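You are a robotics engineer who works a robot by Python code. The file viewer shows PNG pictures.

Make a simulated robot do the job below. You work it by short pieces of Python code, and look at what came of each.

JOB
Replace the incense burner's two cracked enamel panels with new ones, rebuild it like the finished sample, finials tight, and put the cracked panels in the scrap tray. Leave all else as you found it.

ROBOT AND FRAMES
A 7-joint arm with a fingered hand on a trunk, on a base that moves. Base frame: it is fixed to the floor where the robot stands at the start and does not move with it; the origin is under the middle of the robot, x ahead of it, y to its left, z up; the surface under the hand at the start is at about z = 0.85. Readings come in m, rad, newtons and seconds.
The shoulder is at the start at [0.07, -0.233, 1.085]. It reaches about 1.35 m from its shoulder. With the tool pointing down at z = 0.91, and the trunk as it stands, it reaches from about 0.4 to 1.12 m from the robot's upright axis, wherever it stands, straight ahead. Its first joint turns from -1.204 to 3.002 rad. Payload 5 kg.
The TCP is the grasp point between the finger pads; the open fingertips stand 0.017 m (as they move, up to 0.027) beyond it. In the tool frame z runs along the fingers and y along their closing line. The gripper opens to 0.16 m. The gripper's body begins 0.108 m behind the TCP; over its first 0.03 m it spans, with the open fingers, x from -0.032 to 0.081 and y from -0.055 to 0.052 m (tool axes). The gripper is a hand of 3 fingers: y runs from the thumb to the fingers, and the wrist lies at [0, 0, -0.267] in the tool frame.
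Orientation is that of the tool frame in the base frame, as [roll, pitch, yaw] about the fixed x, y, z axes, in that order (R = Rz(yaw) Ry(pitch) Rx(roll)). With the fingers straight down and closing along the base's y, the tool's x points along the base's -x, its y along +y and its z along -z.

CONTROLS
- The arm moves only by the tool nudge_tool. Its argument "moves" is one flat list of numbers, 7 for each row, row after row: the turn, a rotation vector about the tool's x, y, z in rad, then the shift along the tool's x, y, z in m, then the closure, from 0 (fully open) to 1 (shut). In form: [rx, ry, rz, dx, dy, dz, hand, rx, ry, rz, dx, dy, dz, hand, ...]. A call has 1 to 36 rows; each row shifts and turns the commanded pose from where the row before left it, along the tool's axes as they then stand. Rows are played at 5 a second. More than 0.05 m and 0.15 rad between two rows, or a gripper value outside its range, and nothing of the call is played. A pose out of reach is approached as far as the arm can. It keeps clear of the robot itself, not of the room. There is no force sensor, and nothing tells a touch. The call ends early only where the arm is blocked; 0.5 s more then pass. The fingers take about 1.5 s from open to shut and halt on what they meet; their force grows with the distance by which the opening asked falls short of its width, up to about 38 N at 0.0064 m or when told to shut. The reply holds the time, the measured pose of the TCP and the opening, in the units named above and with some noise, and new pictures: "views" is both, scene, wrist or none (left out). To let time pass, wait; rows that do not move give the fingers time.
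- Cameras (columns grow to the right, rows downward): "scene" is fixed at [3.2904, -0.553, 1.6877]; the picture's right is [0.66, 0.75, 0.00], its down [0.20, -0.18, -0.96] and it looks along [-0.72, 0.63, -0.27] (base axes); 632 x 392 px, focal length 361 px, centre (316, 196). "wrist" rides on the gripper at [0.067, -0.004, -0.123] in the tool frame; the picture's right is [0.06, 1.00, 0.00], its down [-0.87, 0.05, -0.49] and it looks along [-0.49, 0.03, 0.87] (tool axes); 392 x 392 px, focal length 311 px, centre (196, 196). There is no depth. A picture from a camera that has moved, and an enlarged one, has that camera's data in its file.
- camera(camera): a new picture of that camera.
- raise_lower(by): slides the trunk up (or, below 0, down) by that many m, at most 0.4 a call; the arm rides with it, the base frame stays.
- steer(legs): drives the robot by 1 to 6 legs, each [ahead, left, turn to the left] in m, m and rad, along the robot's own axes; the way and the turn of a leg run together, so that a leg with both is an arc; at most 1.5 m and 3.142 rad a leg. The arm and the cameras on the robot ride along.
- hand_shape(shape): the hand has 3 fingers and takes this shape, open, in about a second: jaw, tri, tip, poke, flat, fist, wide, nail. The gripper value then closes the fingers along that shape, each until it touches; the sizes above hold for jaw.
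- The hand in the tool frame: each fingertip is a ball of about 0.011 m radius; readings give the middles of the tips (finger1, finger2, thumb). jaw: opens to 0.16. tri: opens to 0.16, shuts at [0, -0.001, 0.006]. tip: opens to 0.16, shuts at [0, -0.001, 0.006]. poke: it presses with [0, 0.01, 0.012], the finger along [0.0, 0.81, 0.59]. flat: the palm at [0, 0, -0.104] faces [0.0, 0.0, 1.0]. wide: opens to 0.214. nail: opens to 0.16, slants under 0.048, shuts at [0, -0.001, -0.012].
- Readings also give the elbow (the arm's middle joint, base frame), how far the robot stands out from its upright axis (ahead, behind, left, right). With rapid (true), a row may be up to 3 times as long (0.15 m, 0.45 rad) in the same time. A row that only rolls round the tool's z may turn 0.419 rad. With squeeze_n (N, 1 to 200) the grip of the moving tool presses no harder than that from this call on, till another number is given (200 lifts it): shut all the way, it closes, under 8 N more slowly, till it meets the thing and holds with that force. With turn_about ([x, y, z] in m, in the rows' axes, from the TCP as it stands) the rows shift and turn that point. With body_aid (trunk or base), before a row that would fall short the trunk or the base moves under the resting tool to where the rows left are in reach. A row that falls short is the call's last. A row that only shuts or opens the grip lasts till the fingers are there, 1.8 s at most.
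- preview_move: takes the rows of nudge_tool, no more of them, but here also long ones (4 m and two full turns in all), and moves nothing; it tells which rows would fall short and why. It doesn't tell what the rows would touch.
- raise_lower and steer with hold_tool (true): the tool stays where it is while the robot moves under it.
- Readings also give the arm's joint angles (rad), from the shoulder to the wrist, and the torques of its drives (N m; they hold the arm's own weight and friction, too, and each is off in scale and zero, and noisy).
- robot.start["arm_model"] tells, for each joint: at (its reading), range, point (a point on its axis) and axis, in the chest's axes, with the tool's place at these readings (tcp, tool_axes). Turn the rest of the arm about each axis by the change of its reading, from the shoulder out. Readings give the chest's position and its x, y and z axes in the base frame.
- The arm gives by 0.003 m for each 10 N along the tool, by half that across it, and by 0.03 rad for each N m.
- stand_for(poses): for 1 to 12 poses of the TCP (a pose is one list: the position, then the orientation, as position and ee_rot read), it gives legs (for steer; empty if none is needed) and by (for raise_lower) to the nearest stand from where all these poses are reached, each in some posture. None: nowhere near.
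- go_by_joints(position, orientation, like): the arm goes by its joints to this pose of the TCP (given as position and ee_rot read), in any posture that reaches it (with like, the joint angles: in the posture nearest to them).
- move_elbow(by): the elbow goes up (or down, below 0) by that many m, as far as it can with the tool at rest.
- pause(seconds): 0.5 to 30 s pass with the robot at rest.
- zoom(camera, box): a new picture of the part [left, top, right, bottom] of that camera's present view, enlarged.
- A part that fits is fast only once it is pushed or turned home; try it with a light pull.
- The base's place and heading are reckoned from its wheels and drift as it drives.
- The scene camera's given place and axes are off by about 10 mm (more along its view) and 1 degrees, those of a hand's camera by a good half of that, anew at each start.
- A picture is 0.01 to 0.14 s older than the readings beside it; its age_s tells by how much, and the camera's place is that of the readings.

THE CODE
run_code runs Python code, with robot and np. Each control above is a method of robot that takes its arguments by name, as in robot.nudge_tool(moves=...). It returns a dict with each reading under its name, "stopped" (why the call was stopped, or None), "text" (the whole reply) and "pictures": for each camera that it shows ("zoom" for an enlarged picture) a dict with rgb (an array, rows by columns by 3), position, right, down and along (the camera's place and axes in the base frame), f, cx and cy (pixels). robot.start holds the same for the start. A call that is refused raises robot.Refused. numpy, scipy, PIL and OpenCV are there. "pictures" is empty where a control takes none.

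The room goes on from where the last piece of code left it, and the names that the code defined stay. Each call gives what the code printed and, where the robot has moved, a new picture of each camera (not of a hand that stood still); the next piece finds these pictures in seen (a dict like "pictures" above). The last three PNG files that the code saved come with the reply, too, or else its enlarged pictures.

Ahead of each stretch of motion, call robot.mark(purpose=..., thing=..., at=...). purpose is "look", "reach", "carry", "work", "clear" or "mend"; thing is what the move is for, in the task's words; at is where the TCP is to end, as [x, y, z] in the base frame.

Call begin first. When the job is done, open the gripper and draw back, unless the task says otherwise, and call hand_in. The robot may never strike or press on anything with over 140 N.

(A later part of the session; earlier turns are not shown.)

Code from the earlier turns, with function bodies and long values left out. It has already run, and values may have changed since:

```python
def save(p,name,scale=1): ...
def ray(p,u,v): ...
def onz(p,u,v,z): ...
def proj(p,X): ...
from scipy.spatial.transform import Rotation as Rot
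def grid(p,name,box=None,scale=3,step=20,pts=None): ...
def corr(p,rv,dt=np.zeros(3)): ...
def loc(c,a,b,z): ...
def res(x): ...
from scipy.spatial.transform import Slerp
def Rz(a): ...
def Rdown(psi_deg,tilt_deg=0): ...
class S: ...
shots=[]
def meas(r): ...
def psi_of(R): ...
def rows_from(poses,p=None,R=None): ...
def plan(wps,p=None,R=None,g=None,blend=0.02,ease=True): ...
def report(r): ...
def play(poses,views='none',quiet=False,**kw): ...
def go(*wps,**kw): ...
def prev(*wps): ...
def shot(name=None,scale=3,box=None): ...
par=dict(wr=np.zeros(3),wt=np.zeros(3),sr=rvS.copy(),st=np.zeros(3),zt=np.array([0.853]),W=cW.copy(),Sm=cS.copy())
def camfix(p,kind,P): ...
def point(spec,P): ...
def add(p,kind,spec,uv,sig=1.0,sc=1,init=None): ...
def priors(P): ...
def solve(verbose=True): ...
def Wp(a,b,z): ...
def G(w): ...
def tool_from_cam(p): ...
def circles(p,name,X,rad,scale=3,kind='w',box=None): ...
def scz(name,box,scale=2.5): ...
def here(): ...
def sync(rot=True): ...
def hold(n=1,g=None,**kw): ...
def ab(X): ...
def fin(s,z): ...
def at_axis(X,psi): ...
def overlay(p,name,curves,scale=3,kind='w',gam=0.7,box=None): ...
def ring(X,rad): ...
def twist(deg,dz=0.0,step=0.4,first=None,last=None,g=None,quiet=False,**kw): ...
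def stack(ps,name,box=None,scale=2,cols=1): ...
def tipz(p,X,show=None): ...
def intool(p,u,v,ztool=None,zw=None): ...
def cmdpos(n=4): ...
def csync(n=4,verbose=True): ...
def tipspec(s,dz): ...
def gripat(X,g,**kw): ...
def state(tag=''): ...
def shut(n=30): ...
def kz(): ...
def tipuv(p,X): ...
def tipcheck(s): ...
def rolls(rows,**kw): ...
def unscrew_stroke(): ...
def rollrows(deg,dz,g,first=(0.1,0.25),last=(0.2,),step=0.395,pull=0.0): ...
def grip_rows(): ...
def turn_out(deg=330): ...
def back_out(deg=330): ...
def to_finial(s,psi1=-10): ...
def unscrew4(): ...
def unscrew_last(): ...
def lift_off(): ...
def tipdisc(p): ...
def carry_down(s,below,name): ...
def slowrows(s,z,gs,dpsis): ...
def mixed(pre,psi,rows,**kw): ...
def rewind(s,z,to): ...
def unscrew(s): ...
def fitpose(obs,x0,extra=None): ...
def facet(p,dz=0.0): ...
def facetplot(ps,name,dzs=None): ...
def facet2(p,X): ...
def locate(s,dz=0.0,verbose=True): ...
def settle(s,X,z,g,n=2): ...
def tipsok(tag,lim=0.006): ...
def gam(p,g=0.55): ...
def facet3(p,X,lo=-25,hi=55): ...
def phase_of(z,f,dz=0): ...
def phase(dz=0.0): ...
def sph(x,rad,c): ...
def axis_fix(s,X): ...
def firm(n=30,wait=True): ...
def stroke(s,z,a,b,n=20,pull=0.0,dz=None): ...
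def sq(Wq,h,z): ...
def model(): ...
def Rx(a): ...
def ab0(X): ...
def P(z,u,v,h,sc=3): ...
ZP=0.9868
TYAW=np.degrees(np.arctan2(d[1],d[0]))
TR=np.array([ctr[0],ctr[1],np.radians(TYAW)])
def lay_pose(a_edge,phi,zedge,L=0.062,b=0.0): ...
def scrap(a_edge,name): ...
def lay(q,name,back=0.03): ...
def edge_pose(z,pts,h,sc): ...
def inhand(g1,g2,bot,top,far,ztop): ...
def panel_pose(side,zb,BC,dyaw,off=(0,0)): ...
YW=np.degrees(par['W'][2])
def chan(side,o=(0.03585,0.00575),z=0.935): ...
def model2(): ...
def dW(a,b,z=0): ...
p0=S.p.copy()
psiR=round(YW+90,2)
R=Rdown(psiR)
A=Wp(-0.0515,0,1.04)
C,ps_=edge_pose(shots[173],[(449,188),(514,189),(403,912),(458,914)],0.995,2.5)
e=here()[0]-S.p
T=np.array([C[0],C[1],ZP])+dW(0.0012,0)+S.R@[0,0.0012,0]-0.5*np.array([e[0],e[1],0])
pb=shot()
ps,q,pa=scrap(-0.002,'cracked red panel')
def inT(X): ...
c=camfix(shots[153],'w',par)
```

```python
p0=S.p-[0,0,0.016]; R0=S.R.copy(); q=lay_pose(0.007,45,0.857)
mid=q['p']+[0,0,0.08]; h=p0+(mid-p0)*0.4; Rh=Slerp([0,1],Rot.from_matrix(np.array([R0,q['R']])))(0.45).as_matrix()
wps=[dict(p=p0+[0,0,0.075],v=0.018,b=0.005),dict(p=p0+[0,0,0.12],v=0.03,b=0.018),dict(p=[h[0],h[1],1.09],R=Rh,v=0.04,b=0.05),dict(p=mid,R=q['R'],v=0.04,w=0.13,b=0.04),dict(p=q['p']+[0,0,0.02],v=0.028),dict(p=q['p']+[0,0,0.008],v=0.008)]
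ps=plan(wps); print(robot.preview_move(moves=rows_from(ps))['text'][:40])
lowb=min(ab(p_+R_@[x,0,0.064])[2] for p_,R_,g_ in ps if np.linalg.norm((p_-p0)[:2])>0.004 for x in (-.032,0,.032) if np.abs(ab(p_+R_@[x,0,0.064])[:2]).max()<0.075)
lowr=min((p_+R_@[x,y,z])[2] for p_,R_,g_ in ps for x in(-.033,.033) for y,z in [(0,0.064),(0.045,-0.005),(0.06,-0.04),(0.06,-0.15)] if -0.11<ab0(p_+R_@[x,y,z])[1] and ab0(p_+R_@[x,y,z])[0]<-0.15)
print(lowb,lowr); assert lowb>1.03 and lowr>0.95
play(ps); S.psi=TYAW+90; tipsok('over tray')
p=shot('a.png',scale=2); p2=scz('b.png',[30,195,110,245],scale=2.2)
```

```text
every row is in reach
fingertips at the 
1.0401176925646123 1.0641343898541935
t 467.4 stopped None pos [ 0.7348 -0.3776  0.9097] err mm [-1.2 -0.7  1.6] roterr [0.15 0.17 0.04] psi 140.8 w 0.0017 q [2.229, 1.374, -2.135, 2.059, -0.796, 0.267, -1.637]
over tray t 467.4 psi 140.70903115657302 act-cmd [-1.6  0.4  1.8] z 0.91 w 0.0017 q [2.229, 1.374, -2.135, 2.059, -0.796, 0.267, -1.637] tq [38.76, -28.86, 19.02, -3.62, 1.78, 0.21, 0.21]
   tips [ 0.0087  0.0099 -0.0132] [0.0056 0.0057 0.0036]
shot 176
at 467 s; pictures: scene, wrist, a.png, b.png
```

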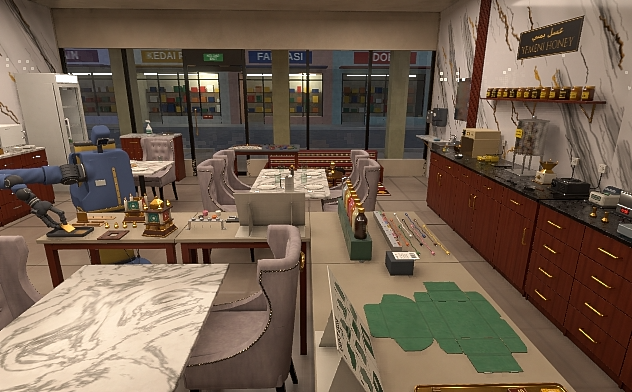

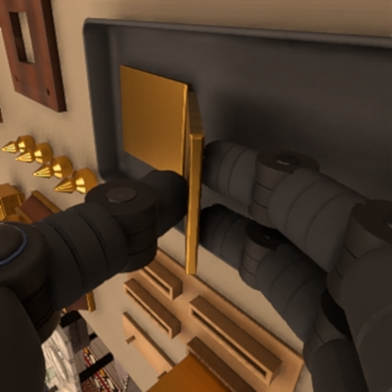

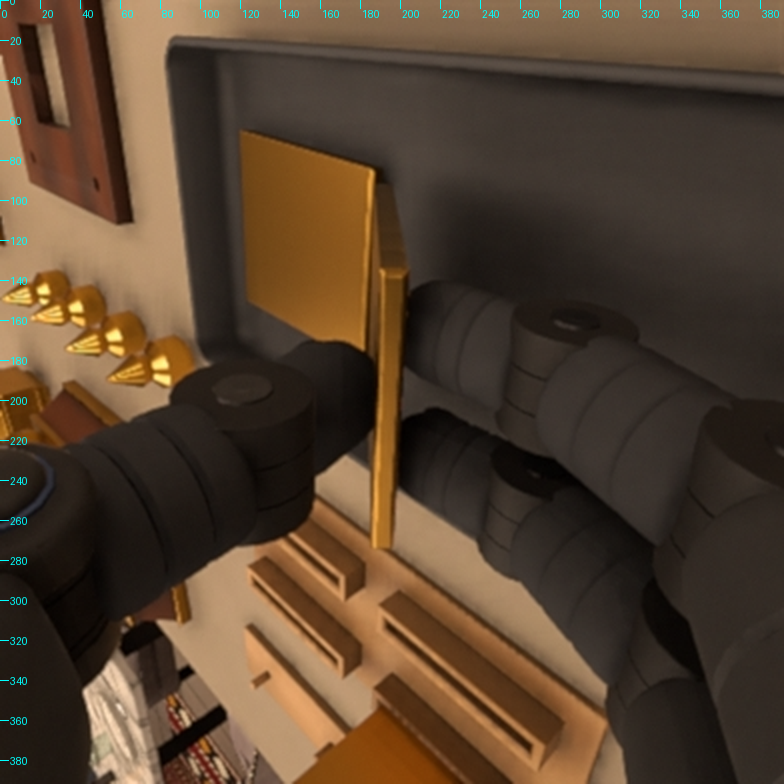

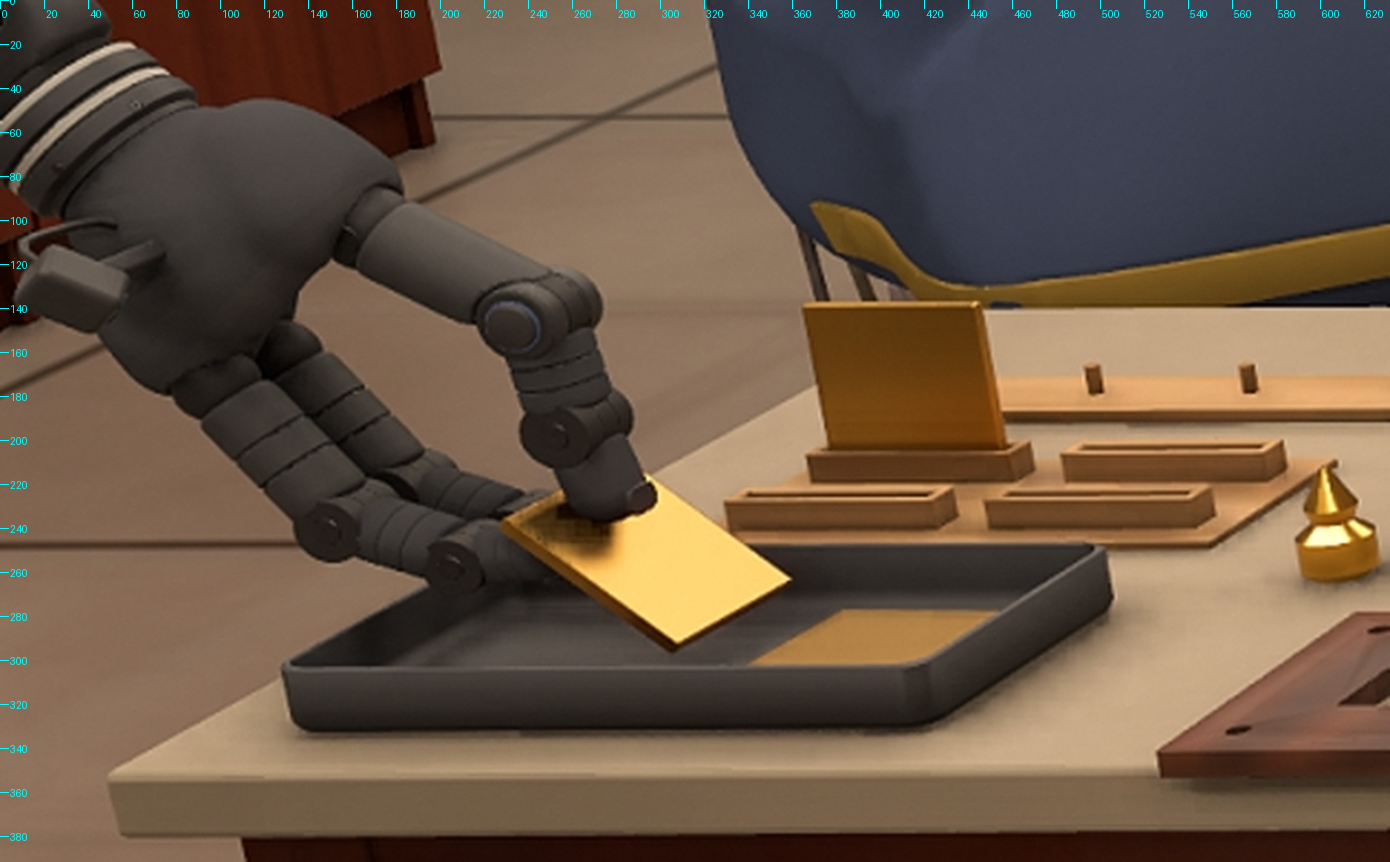

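```python
q['p']=q['p']+[0,0,-0.003]
go(dict(p=q['p'],v=0.004),quiet=True); state('touch')
am=-(loc(TR,1,0,0)-loc(TR,0,0,0))
robot.mark(purpose='clear',thing='cracked red panel',at=list(q['p']+am*0.03+[0,0,0.03]))
play([(S.p,S.R,G(0.012)),(S.p,S.R,G(0.026))],quiet=True)
go(dict(p=q['p']+am*0.013+[0,0,0.002],v=0.006,b=0.003),dict(p=q['p']+am*0.03+[0,0,0.018],v=0.009),quiet=True); tipsok('out')
p=shot('a.png',scale=2); p2=scz('b.png',[30,195,110,245],scale=2.0)
```

```text
touch t 468.5 psi 140.70903115657302 act-cmd [-0.5  1.5  0. ] z 0.8972 w 0.0017 q [2.21, 1.374, -2.14, 2.059, -0.778, 0.255, -1.646] tq [37.87, -27.41, 19.01, -3.32, 1.81, 0.27, 0.09]
out t 471.7 psi 140.70903115657302 act-cmd [-1.5  1.   0.5] z 0.9156 w 0.0253 q [2.243, 1.429, -2.107, 2.068, -0.855, 0.291, -1.67] tq [34.33, -30.61, 18.25, -3.41, 1.56, 0.33, 0.16]
   tips [ 0.0242  0.0236 -0.0251] [0.0059 0.0068 0.0049]
shot 177
at 472 s; pictures: scene, wrist, a.png, b.png
```

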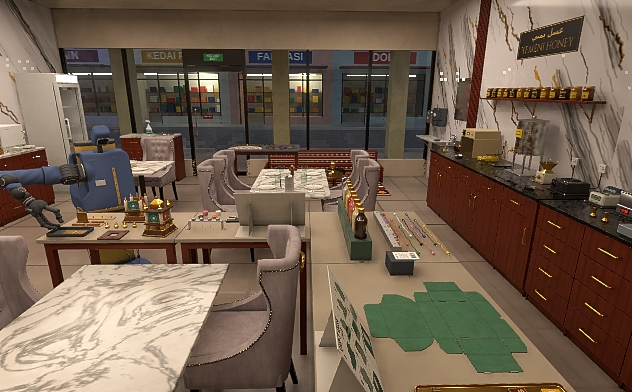

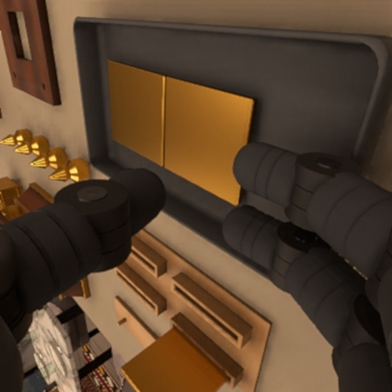

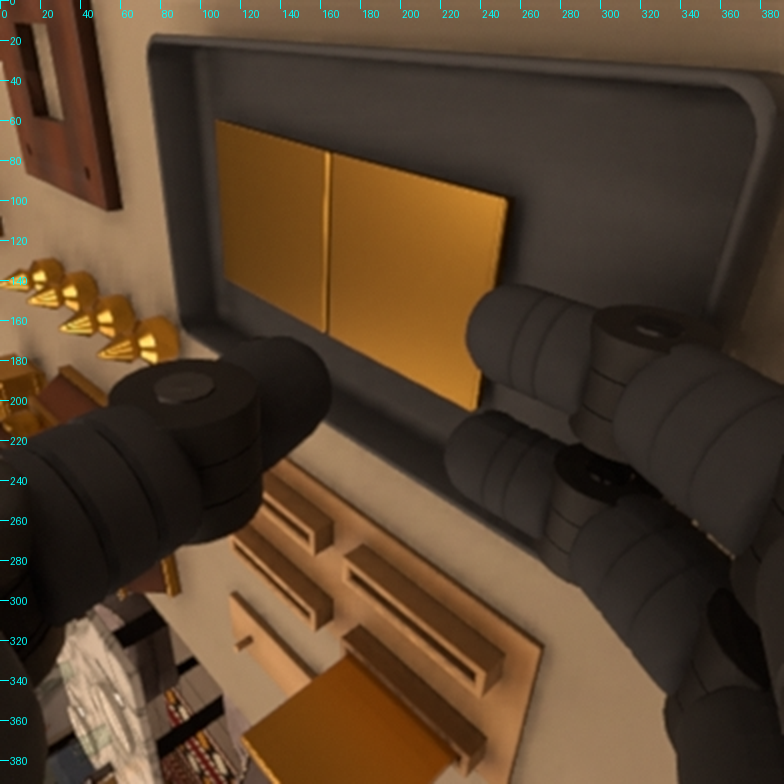

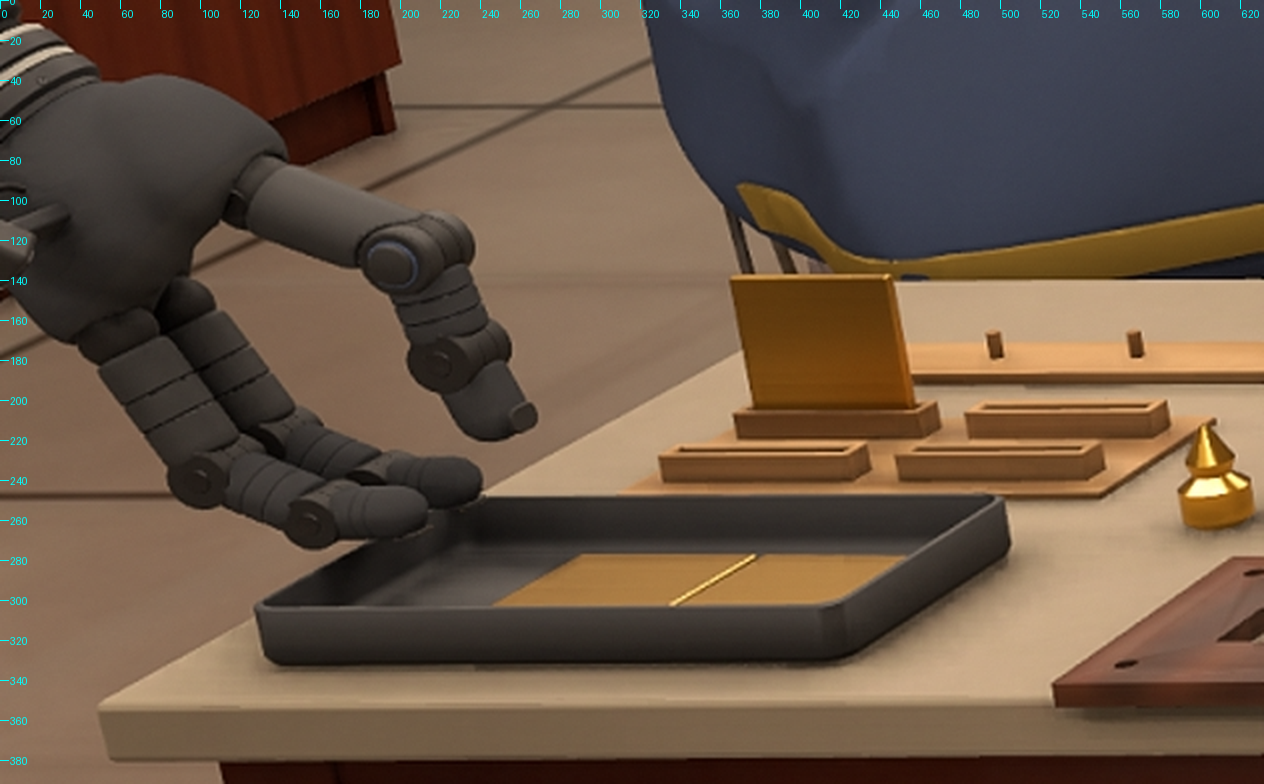

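```python
csync(2)
psiN=51.2; NR=par['redR']-0.032*np.array([np.cos(np.radians(psiN)),np.sin(np.radians(psiN)),0])
p0=S.p.copy(); A=np.array([NR[0],NR[1],0.960])
robot.mark(purpose='reach',thing='new red panel',at=[NR[0],NR[1],0.917])
sl=Slerp([0,1],Rot.from_matrix(np.array([S.R,Rdown(psiN)])))
wps=[dict(p=p0+[0,0,0.025],v=0.02,b=0.012),dict(p=[*(p0+(A-p0)*0.3)[:2],0.995],R=sl(0.4).as_matrix(),v=0.035,w=0.14,b=0.04),dict(p=[A[0],A[1],0.992],R=Rdown(psiN),v=0.035,w=0.14,b=0.015),dict(p=A,v=0.02)]
ps=plan(wps); print(robot.preview_move(moves=rows_from(ps))['text'][:60])
lo=min((p_+R_@[x,y,z])[2] for p_,R_,g_ in ps for x in(-.03,.03) for y,z in [(0.02,0.02),(-0.02,0.02),(0.052,-0.005),(0.065,-0.04)] if ab0(p_+R_@[x,y,z])[1]>-0.11); print(lo)
assert lo>0.938
play(ps); S.psi=psiN; csync(3); tipsok('over rack')
z=shot('b.png',scale=2.5,box=[130,80,270,220])
```

```text
csync [0.3 0.1 0.1] [-0.02  0.02  0.  ] actual-cmd [-1.7  1.   0.4]
every row is in reach
fingertips at the last pose, as now be
0.94
t 475.5 stopped None pos [ 0.5955 -0.2581  0.9596] err mm [-0.7  0.9 -0.4] roterr [-0.11  0.05 -0.12] psi 51.1 w 0.0253 q [2.464, 0.785, -2.176, 2.204, -1.285, 0.522, 0.412]
csync [-0.  -0.   0.1] [-0.05  0.01  0.01] actual-cmd [-1.4  2.2  0.4]
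over rack t 475.5 psi 51.2 act-cmd [-1.4  2.2  0.4] z 0.9606 w 0.0253 q [2.464, 0.785, -2.176, 2.204, -1.285, 0.522, 0.412] tq [47.23, -19.54, 13.95, -7.56, -0.13, 0.22, 0.17]
   tips [ 0.0242  0.0236 -0.0251] [0.0059 0.0068 0.0049]
shot 178
at 476 s; pictures: scene, wrist, b.png
```

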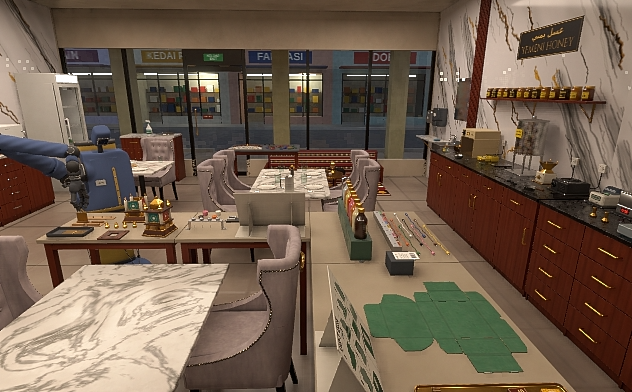

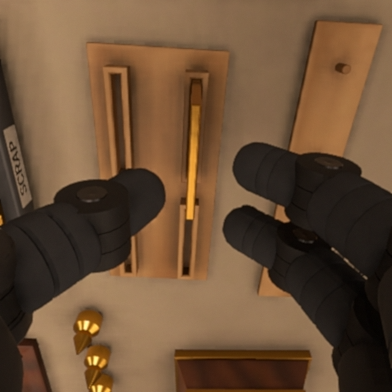

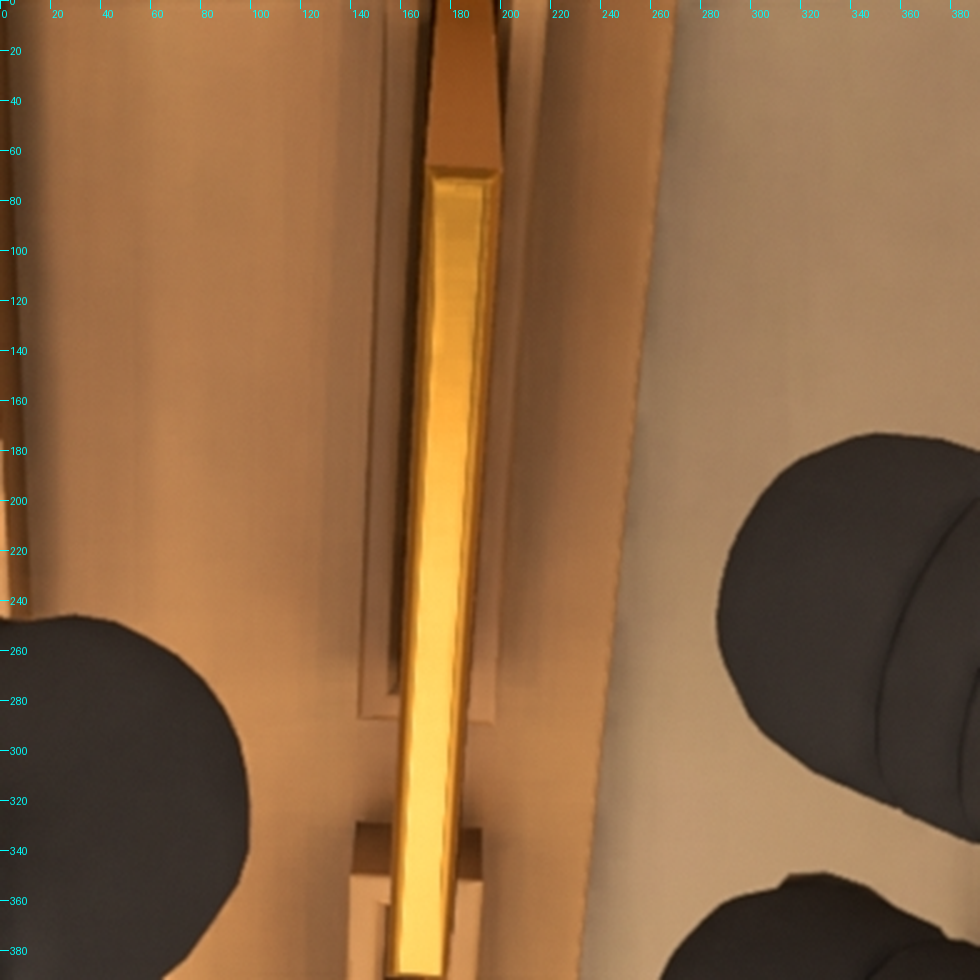

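```python
z=shots[178]
C,ps_=edge_pose(z,[(426,166),(503,168),(385,977),(446,979)],0.9255,2.5)
tp,tR=tool_from_cam(z); off=tR.T@(C-tp); print('in tool',off*1000)
T=S.p+S.R@np.array([off[0],off[1]+0.0008,0]); T[2]=0.9170
go(dict(p=T+[0,0,0.022],v=0.015,b=0.008),dict(p=T+[0,0,0.006],v=0.012),dict(p=T,v=0.005,g=G(0.02)),quiet=True)
pa=shot(); hold(1,g=1.0,squeeze_n=10,quiet=True); tipsok('grip'); zg=here()[0][2]
robot.mark(purpose='carry',thing='new red panel',at=list(Wp(-0.0465,0,ZP)))
go(dict(p=S.p+[0,0,0.02],v=0.006),quiet=True); tipsok('20mm')
g1=shot(box=[160,80,230,150]); g2=shot(box=[155,230,225,300])
stack([g1,g2],'a.png',scale=2,cols=2)
```

```text
len 0.0642 thick 0.0051 0.0049 centre [ 0.5963 -0.2582  0.9255] psi 51.14
in tool [ 0.16388483 -2.15123311 35.0494001 ]
shot 179
grip t 478.3 psi 51.2 act-cmd [-1.   0.5  0.9] z 0.9179 w 0.0006 q [2.41, 0.791, -2.201, 2.225, -1.244, 0.449, 0.429] tq [47.64, -18.4, 13.76, -6.86, -0.2, 0.13, 0.21]
   tips [ 0.0111  0.0096 -0.0133] [0.0059 0.0064 0.0048]
20mm t 479.8 psi 51.2 act-cmd [1.2 1.6 0.6] z 0.9376 w 0.0007 q [2.433, 0.791, -2.185, 2.213, -1.267, 0.483, 0.417] tq [47.36, -19.71, 13.52, -7.65, -0.23, 0.32, 0.12]
   tips [ 0.0111  0.0096 -0.0133] [0.0059 0.0064 0.0048]
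shot 180
shot 181
at 480 s; pictures: scene, wrist, a.png
```

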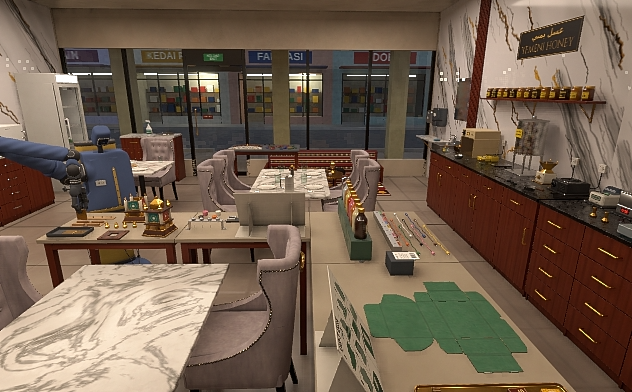

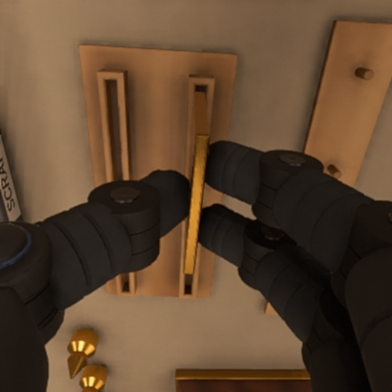

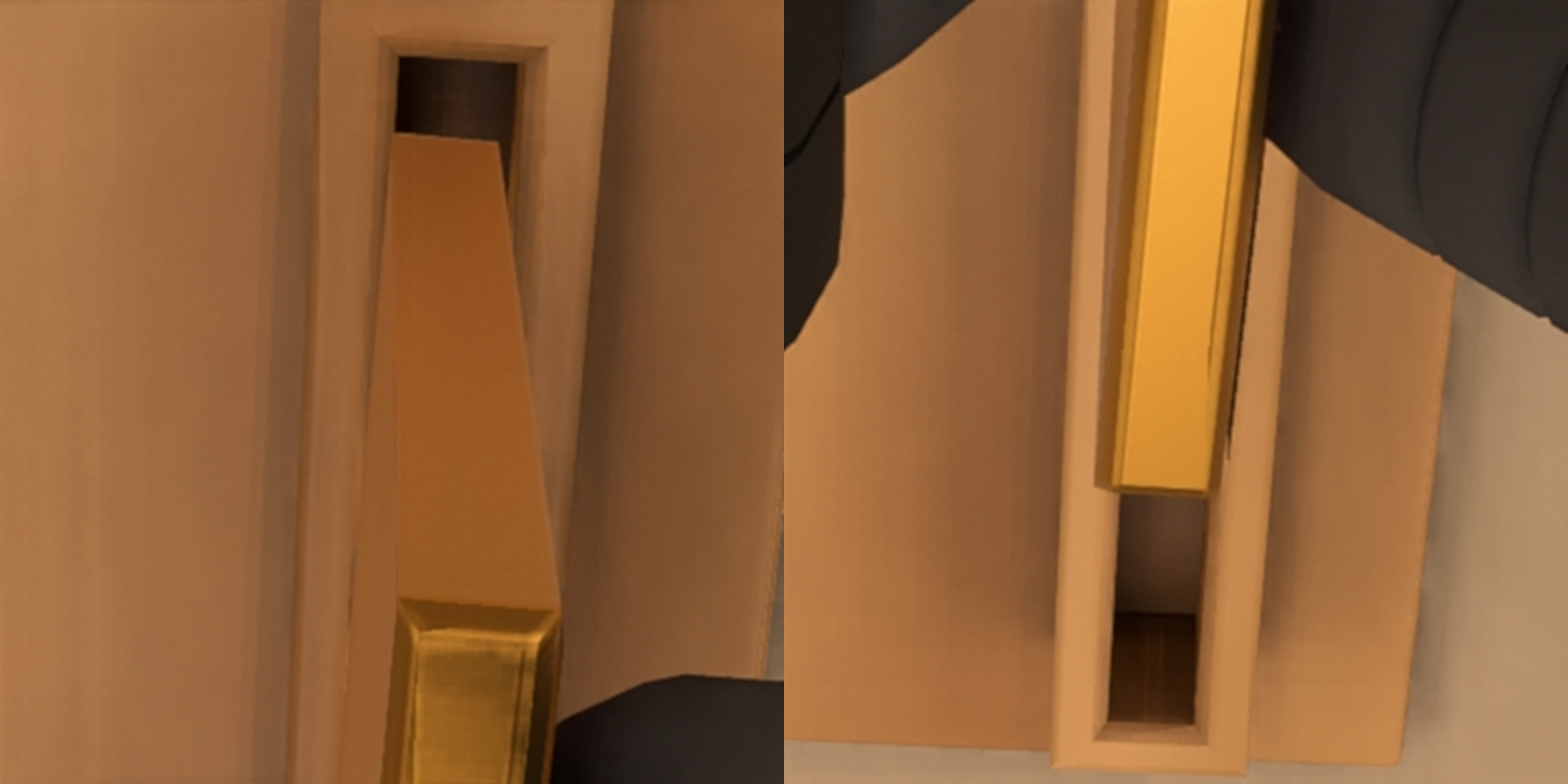

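```python
B,N,F=inhand(shots[180],shots[181],[(196.5,65.5),(250,71)],[(198.5,298.5),(280.5,305)],[(155.5,243.5),(216.5,248)],-0.0084)
ex=(N-F)/np.linalg.norm(N-F); dy=np.degrees(np.arctan2(ex[1],ex[0]))
csync(2); par['W'][:2]=Wp(-0.0005,-0.0002,0)[:2]
BC=B+(F-N)/2; q,psi=panel_pose('-a',1.004,BC,dy); p0=S.p.copy(); print(psi)
sl=Slerp([0,1],Rot.from_matrix(np.array([S.R,q['R']])))
wps=[dict(p=p0+[0,0,0.025],v=0.022,b=0.01),dict(p=[*(p0+(q['p']-p0)*0.4)[:2],1.11],R=sl(0.5).as_matrix(),v=0.036,w=0.135,b=0.05),dict(p=[*q['p'][:2],1.11],R=q['R'],v=0.034,w=0.135,b=0.014),dict(p=q['p']+[0,0,0.012],v=0.016),dict(p=q['p'],v=0.008)]
ps=plan(wps)
lowb=min(ab(p_+R_@(BC+[x,0,0]))[2] for p_,R_,g_ in ps if np.linalg.norm((p_-q['p'])[:2])>0.003 for x in (-.032,0,.032) if np.abs(ab(p_+R_@(BC+[x,0,0]))[:2]).max()<0.075); print(lowb); assert lowb>1.03
play(ps); S.psi=round(psi,2); tipsok('above')
z1=shot(box=[140,20,260,140]); z2=shot(box=[140,170,260,290])
overlay(z1,'a.png',model2(),scale=3,gam=0.9); overlay(z2,'b.png',model2(),scale=3,gam=0.9)
```

```text
bottom near [32.4 -0.4 61.6] top near [32.3  0.2 -8.4] top far [-31.4  -1.7  -8.4] len 0.0637
yaw 1.71 lean y -0.47 lean x 0.13
csync [ 0.1 -0.  -0.8] [ 0.01  0.01 -0.01] actual-cmd [1.  1.6 1.4]
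146.10498368187763
1.0445780485453928
t 483.7 stopped None pos [0.7138 0.0016 1.0675] err mm [-1.7  1.2  1.9] roterr [ 0.14  0.04 -0.25] psi 145.9 w 0.0006 q [2.466, 0.251, -2.136, 1.742, -1.131, 0.794, -1.126]
above t 483.7 psi 146.1 act-cmd [-2.1  2.2  2.8] z 1.0684 w 0.0006 q [2.466, 0.251, -2.136, 1.742, -1.131, 0.794, -1.126] tq [59.02, 2.66, 12.03, -10.36, -0.14, 0.16, 0.22]
   tips [ 0.0111  0.0096 -0.0133] [0.0059 0.0064 0.0048]
shot 182
shot 183
at 484 s; pictures: scene, wrist, a.png, b.png
```

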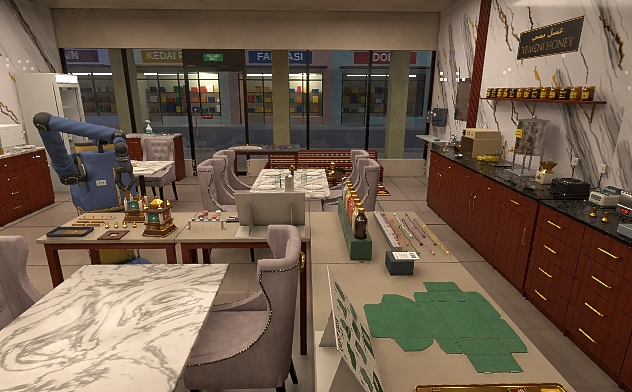

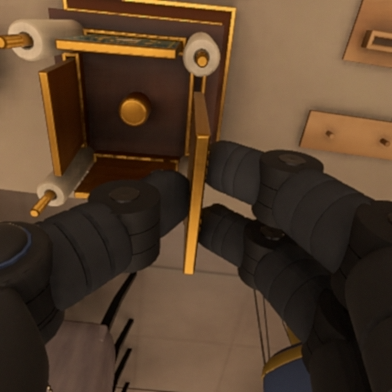

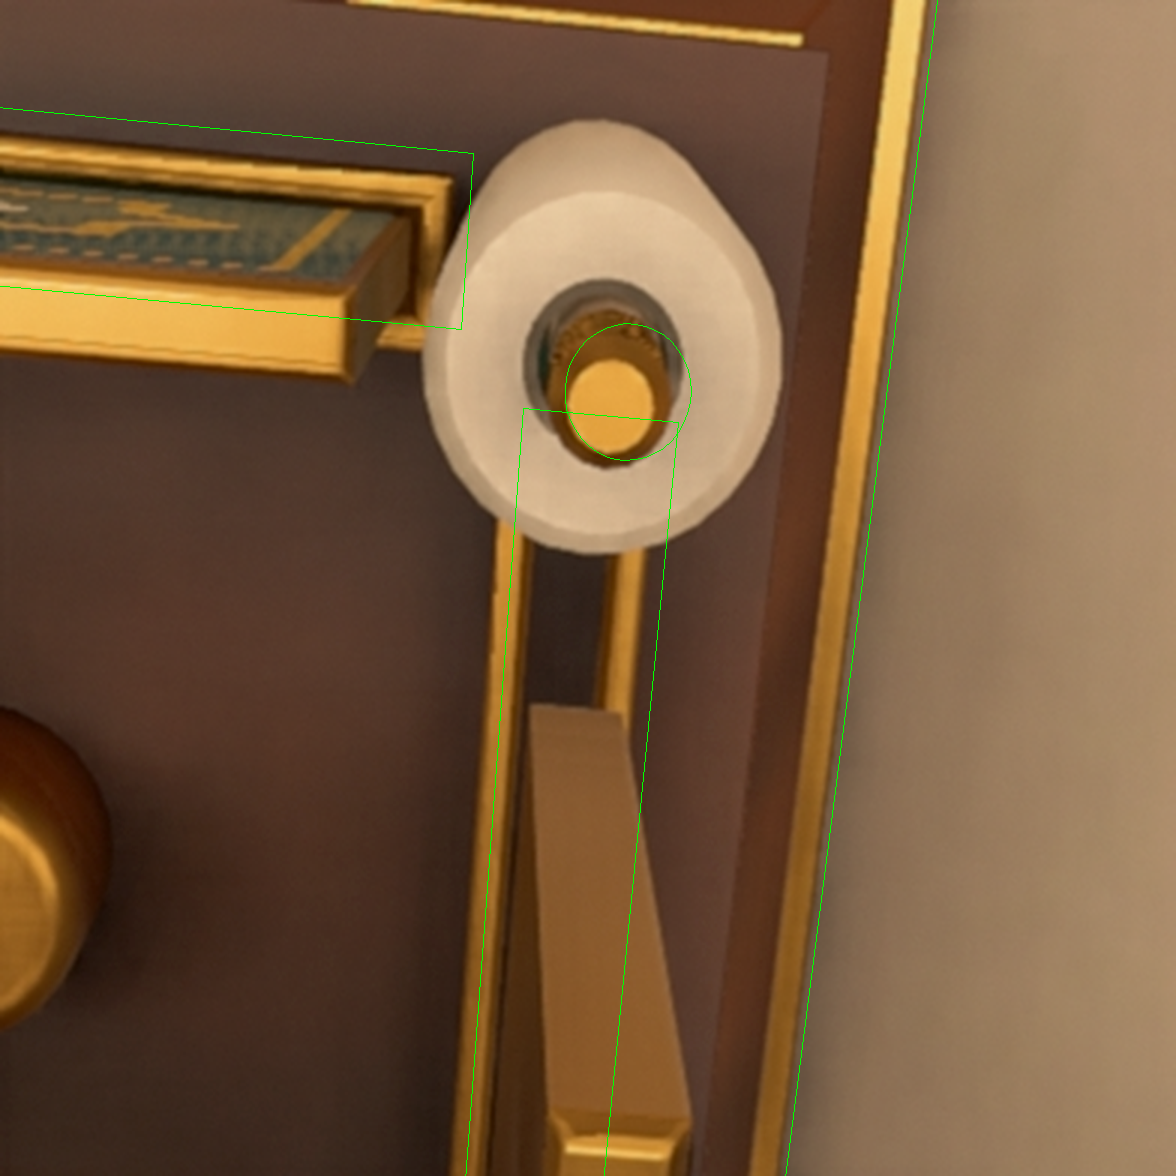

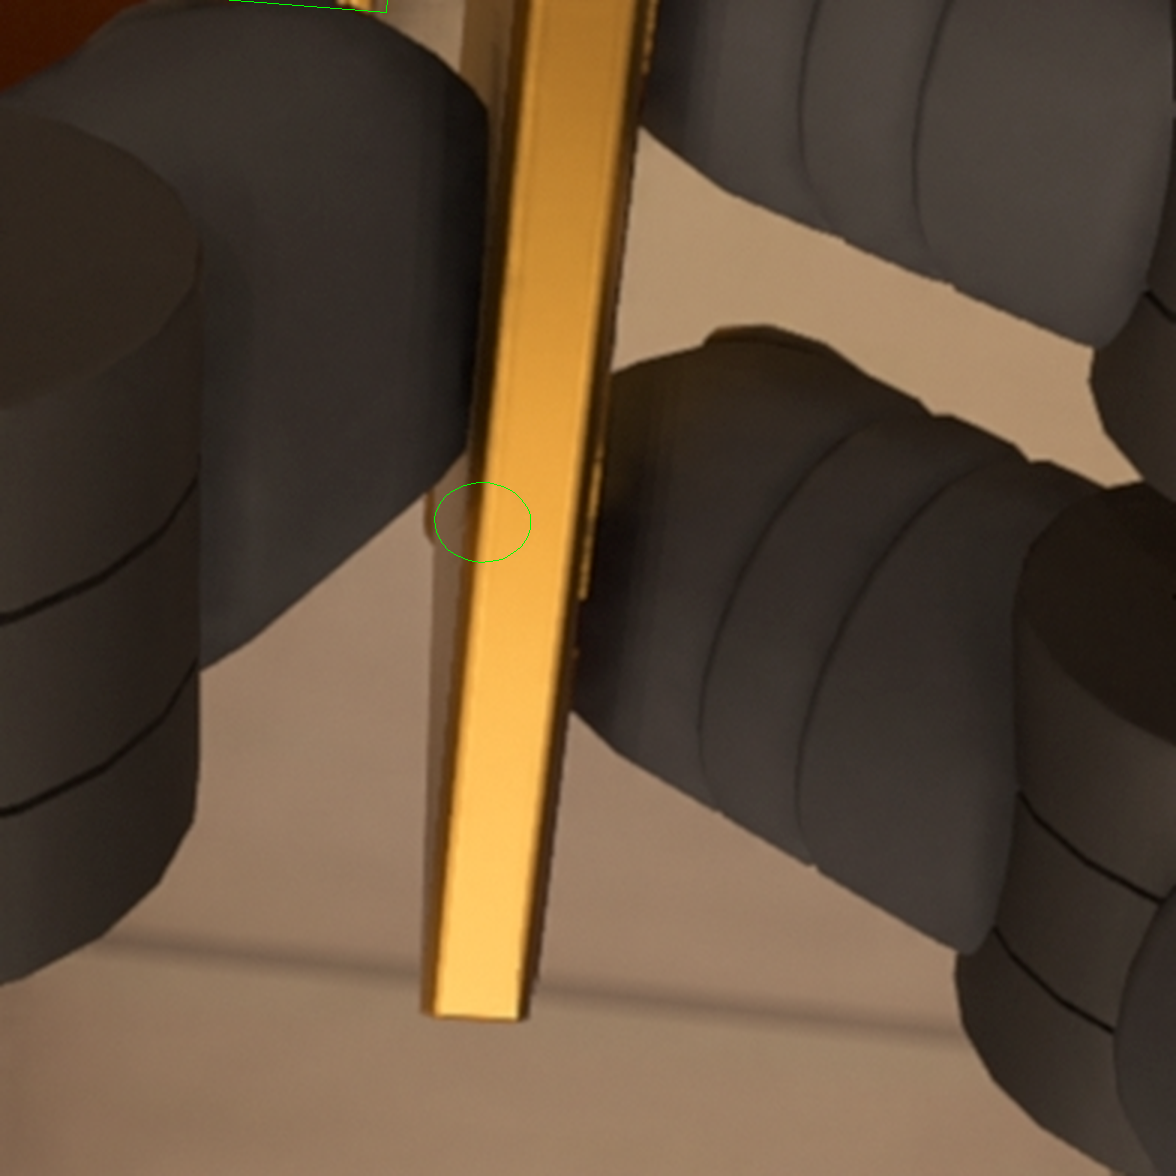

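```python
z1,z2=shots[182],shots[183]
print('stud',P(z1,611,406,1.0215),'col',P(z1,602,365,0.998))
print('chan sides',P(z1,494,560,0.935),P(z1,645,562,0.935),P(z1,452,1170,0.935))
print('-b chan corner',P(z1,453,176,0.935))
tp,tR=tool_from_cam(z1)
Bn=np.mean([intool(z1,u/3,v/3,ztool=0.0616) for u,v in [(532,704),(621,712)]],0); N=np.mean([intool(z1,u/3,v/3,ztool=-0.0084) for u,v in [(549,1106),(691,1117)]],0); F=np.mean([intool(z2,u/3,v/3,ztool=-0.0084) for u,v in [(422,1016),(529,1022)]],0)
print(Bn*1000,N*1000,F*1000)
print('bottom near',ab(tp+tR@Bn)*1000,'bottom far',ab(tp+tR@(Bn+F-N))*1000)
```

```text
stud [ -45.5  -45.6 1021.5] col [-45.2 -45.1 998. ]
chan sides [-39.4 -25.1 935. ] [-50.8 -25.9 935. ] [-39.6  23.1 935. ]
-b chan corner [-34.5 -50.7 935. ]
[32.3673713  -0.89853625 61.6       ] [32.45038356  0.3809491  -8.4       ] [-31.49231151  -1.54600668  -8.4       ]
bottom near [ -45.32818516  -28.70940178 1006.79954163] bottom far [ -45.03983      35.26163287 1006.87016742]
at 484 s; pictures: none, as the robot has not moved
```

```python
p0=S.p.copy(); c=dW(0.0,-0.0020)
go(dict(p=p0+c+[0,0,-0.004],v=0.004,b=0.001),dict(p=p0+c+[0,0,-0.05],v=0.012),dict(p=p0+c+[0,0,-0.0625],v=0.006),quiet=True); tipsok('pre')
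z1=shot(box=[160,40,260,140]); z2=shot(box=[140,130,260,250])
overlay(z1,'a.png',model2(),scale=3,gam=0.9); overlay(z2,'b.png',model2(),scale=3,gam=0.9)
```

```text
pre t 485.8 psi 146.1 act-cmd [-1.4  0.   2.1] z 1.0052 w 0.0006 q [2.396, 0.265, -2.145, 1.798, -1.08, 0.696, -1.072] tq [61.69, 1.49, 12.73, -9.42, -0.11, 0.14, 0.27]
   tips [ 0.0111  0.0096 -0.0133] [0.0059 0.0064 0.0048]
shot 184
shot 185
at 486 s; pictures: scene, wrist, a.png, b.png
```

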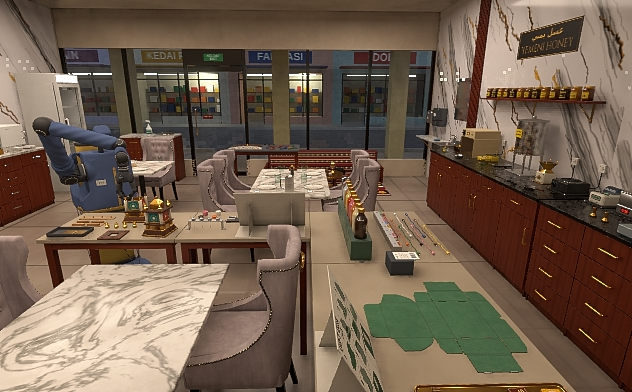

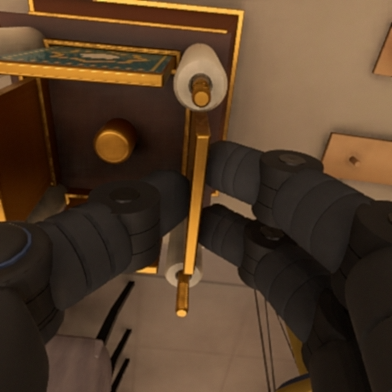

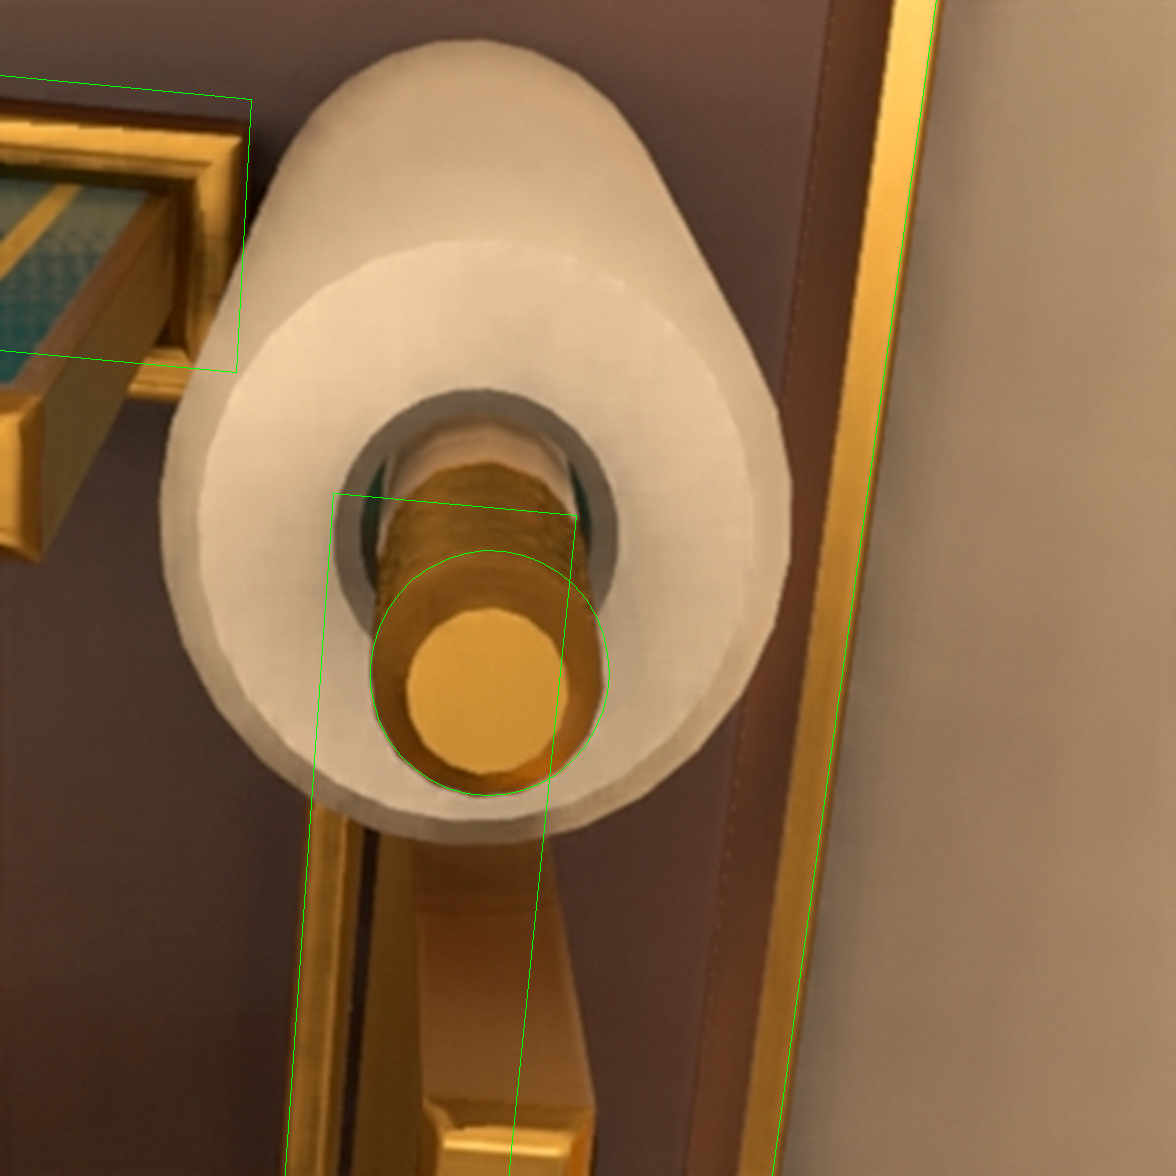

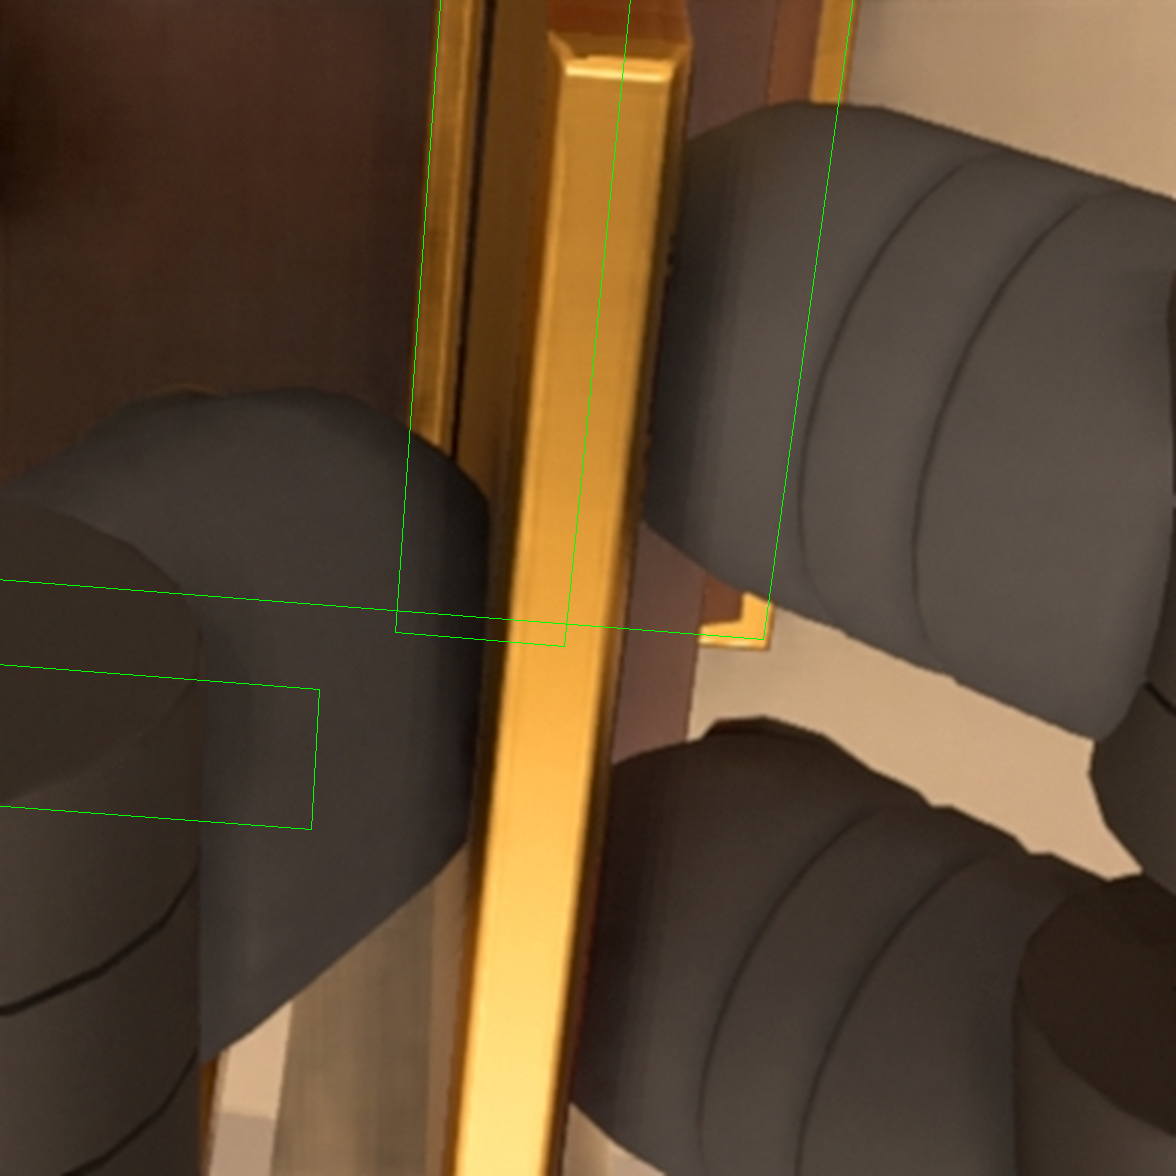

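```python
z1,z2=shots[184],shots[185]
print('stud',P(z1,487,691,1.0215))
print('chan side',P(z1,312,810,0.935),P(z2,410,425,0.935))
print('-b chan corner',P(z1,245,137,0.935),'base',P(z2,768,650,0.8613))
tp,tR=tool_from_cam(z1)
print('bottom near',ab(tp+tR@Bn)*1000,'bottom far',ab(tp+tR@(Bn+F-N))*1000, 'top',ab(tp+tR@((N+F)/2))*1000)
```

```text
stud [ -46.2  -45.8 1021.5]
chan side [-40.8 -21.  935. ] [-40.7  20.2 935. ]
-b chan corner [-35.7 -50.7 935. ] base [-75.4  76.  861.3]
bottom near [-46.84824694 -32.50336628 943.53478867] bottom far [-46.62437556  31.46786262 943.6495395 ] top [-4.80238348e+01 -7.60326480e-01  1.01359165e+03]
at 486 s; pictures: none, as the robot has not moved
```

```python
robot.mark(purpose='work',thing='new red panel (into its channel)',at=list(S.p+[0,0,-0.0185]))
p0=S.p.copy(); c=dW(0.0003,0.0011)
go(dict(p=p0+c+[0,0,-0.002],v=0.002,b=0.0005),dict(p=p0+c+[0,0,-0.0135],v=0.003),quiet=True); tipsok('in')
za=shot(box=[160,40,260,140]); tp,tR=tool_from_cam(za)
stack([shots[184],za],'a.png',scale=2,cols=2)
```

```text
in t 487.3 psi 146.1 act-cmd [-1.2  0.6  1.6] z 0.9912 w 0.0006 q [2.379, 0.267, -2.143, 1.81, -1.072, 0.674, -1.059] tq [62.38, 1.51, 12.63, -9.4, -0.14, 0.15, 0.19]
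   tips [ 0.0111  0.0096 -0.0133] [0.0059 0.0064 0.0048]
shot 186
at 487 s; pictures: scene, wrist, a.png
```

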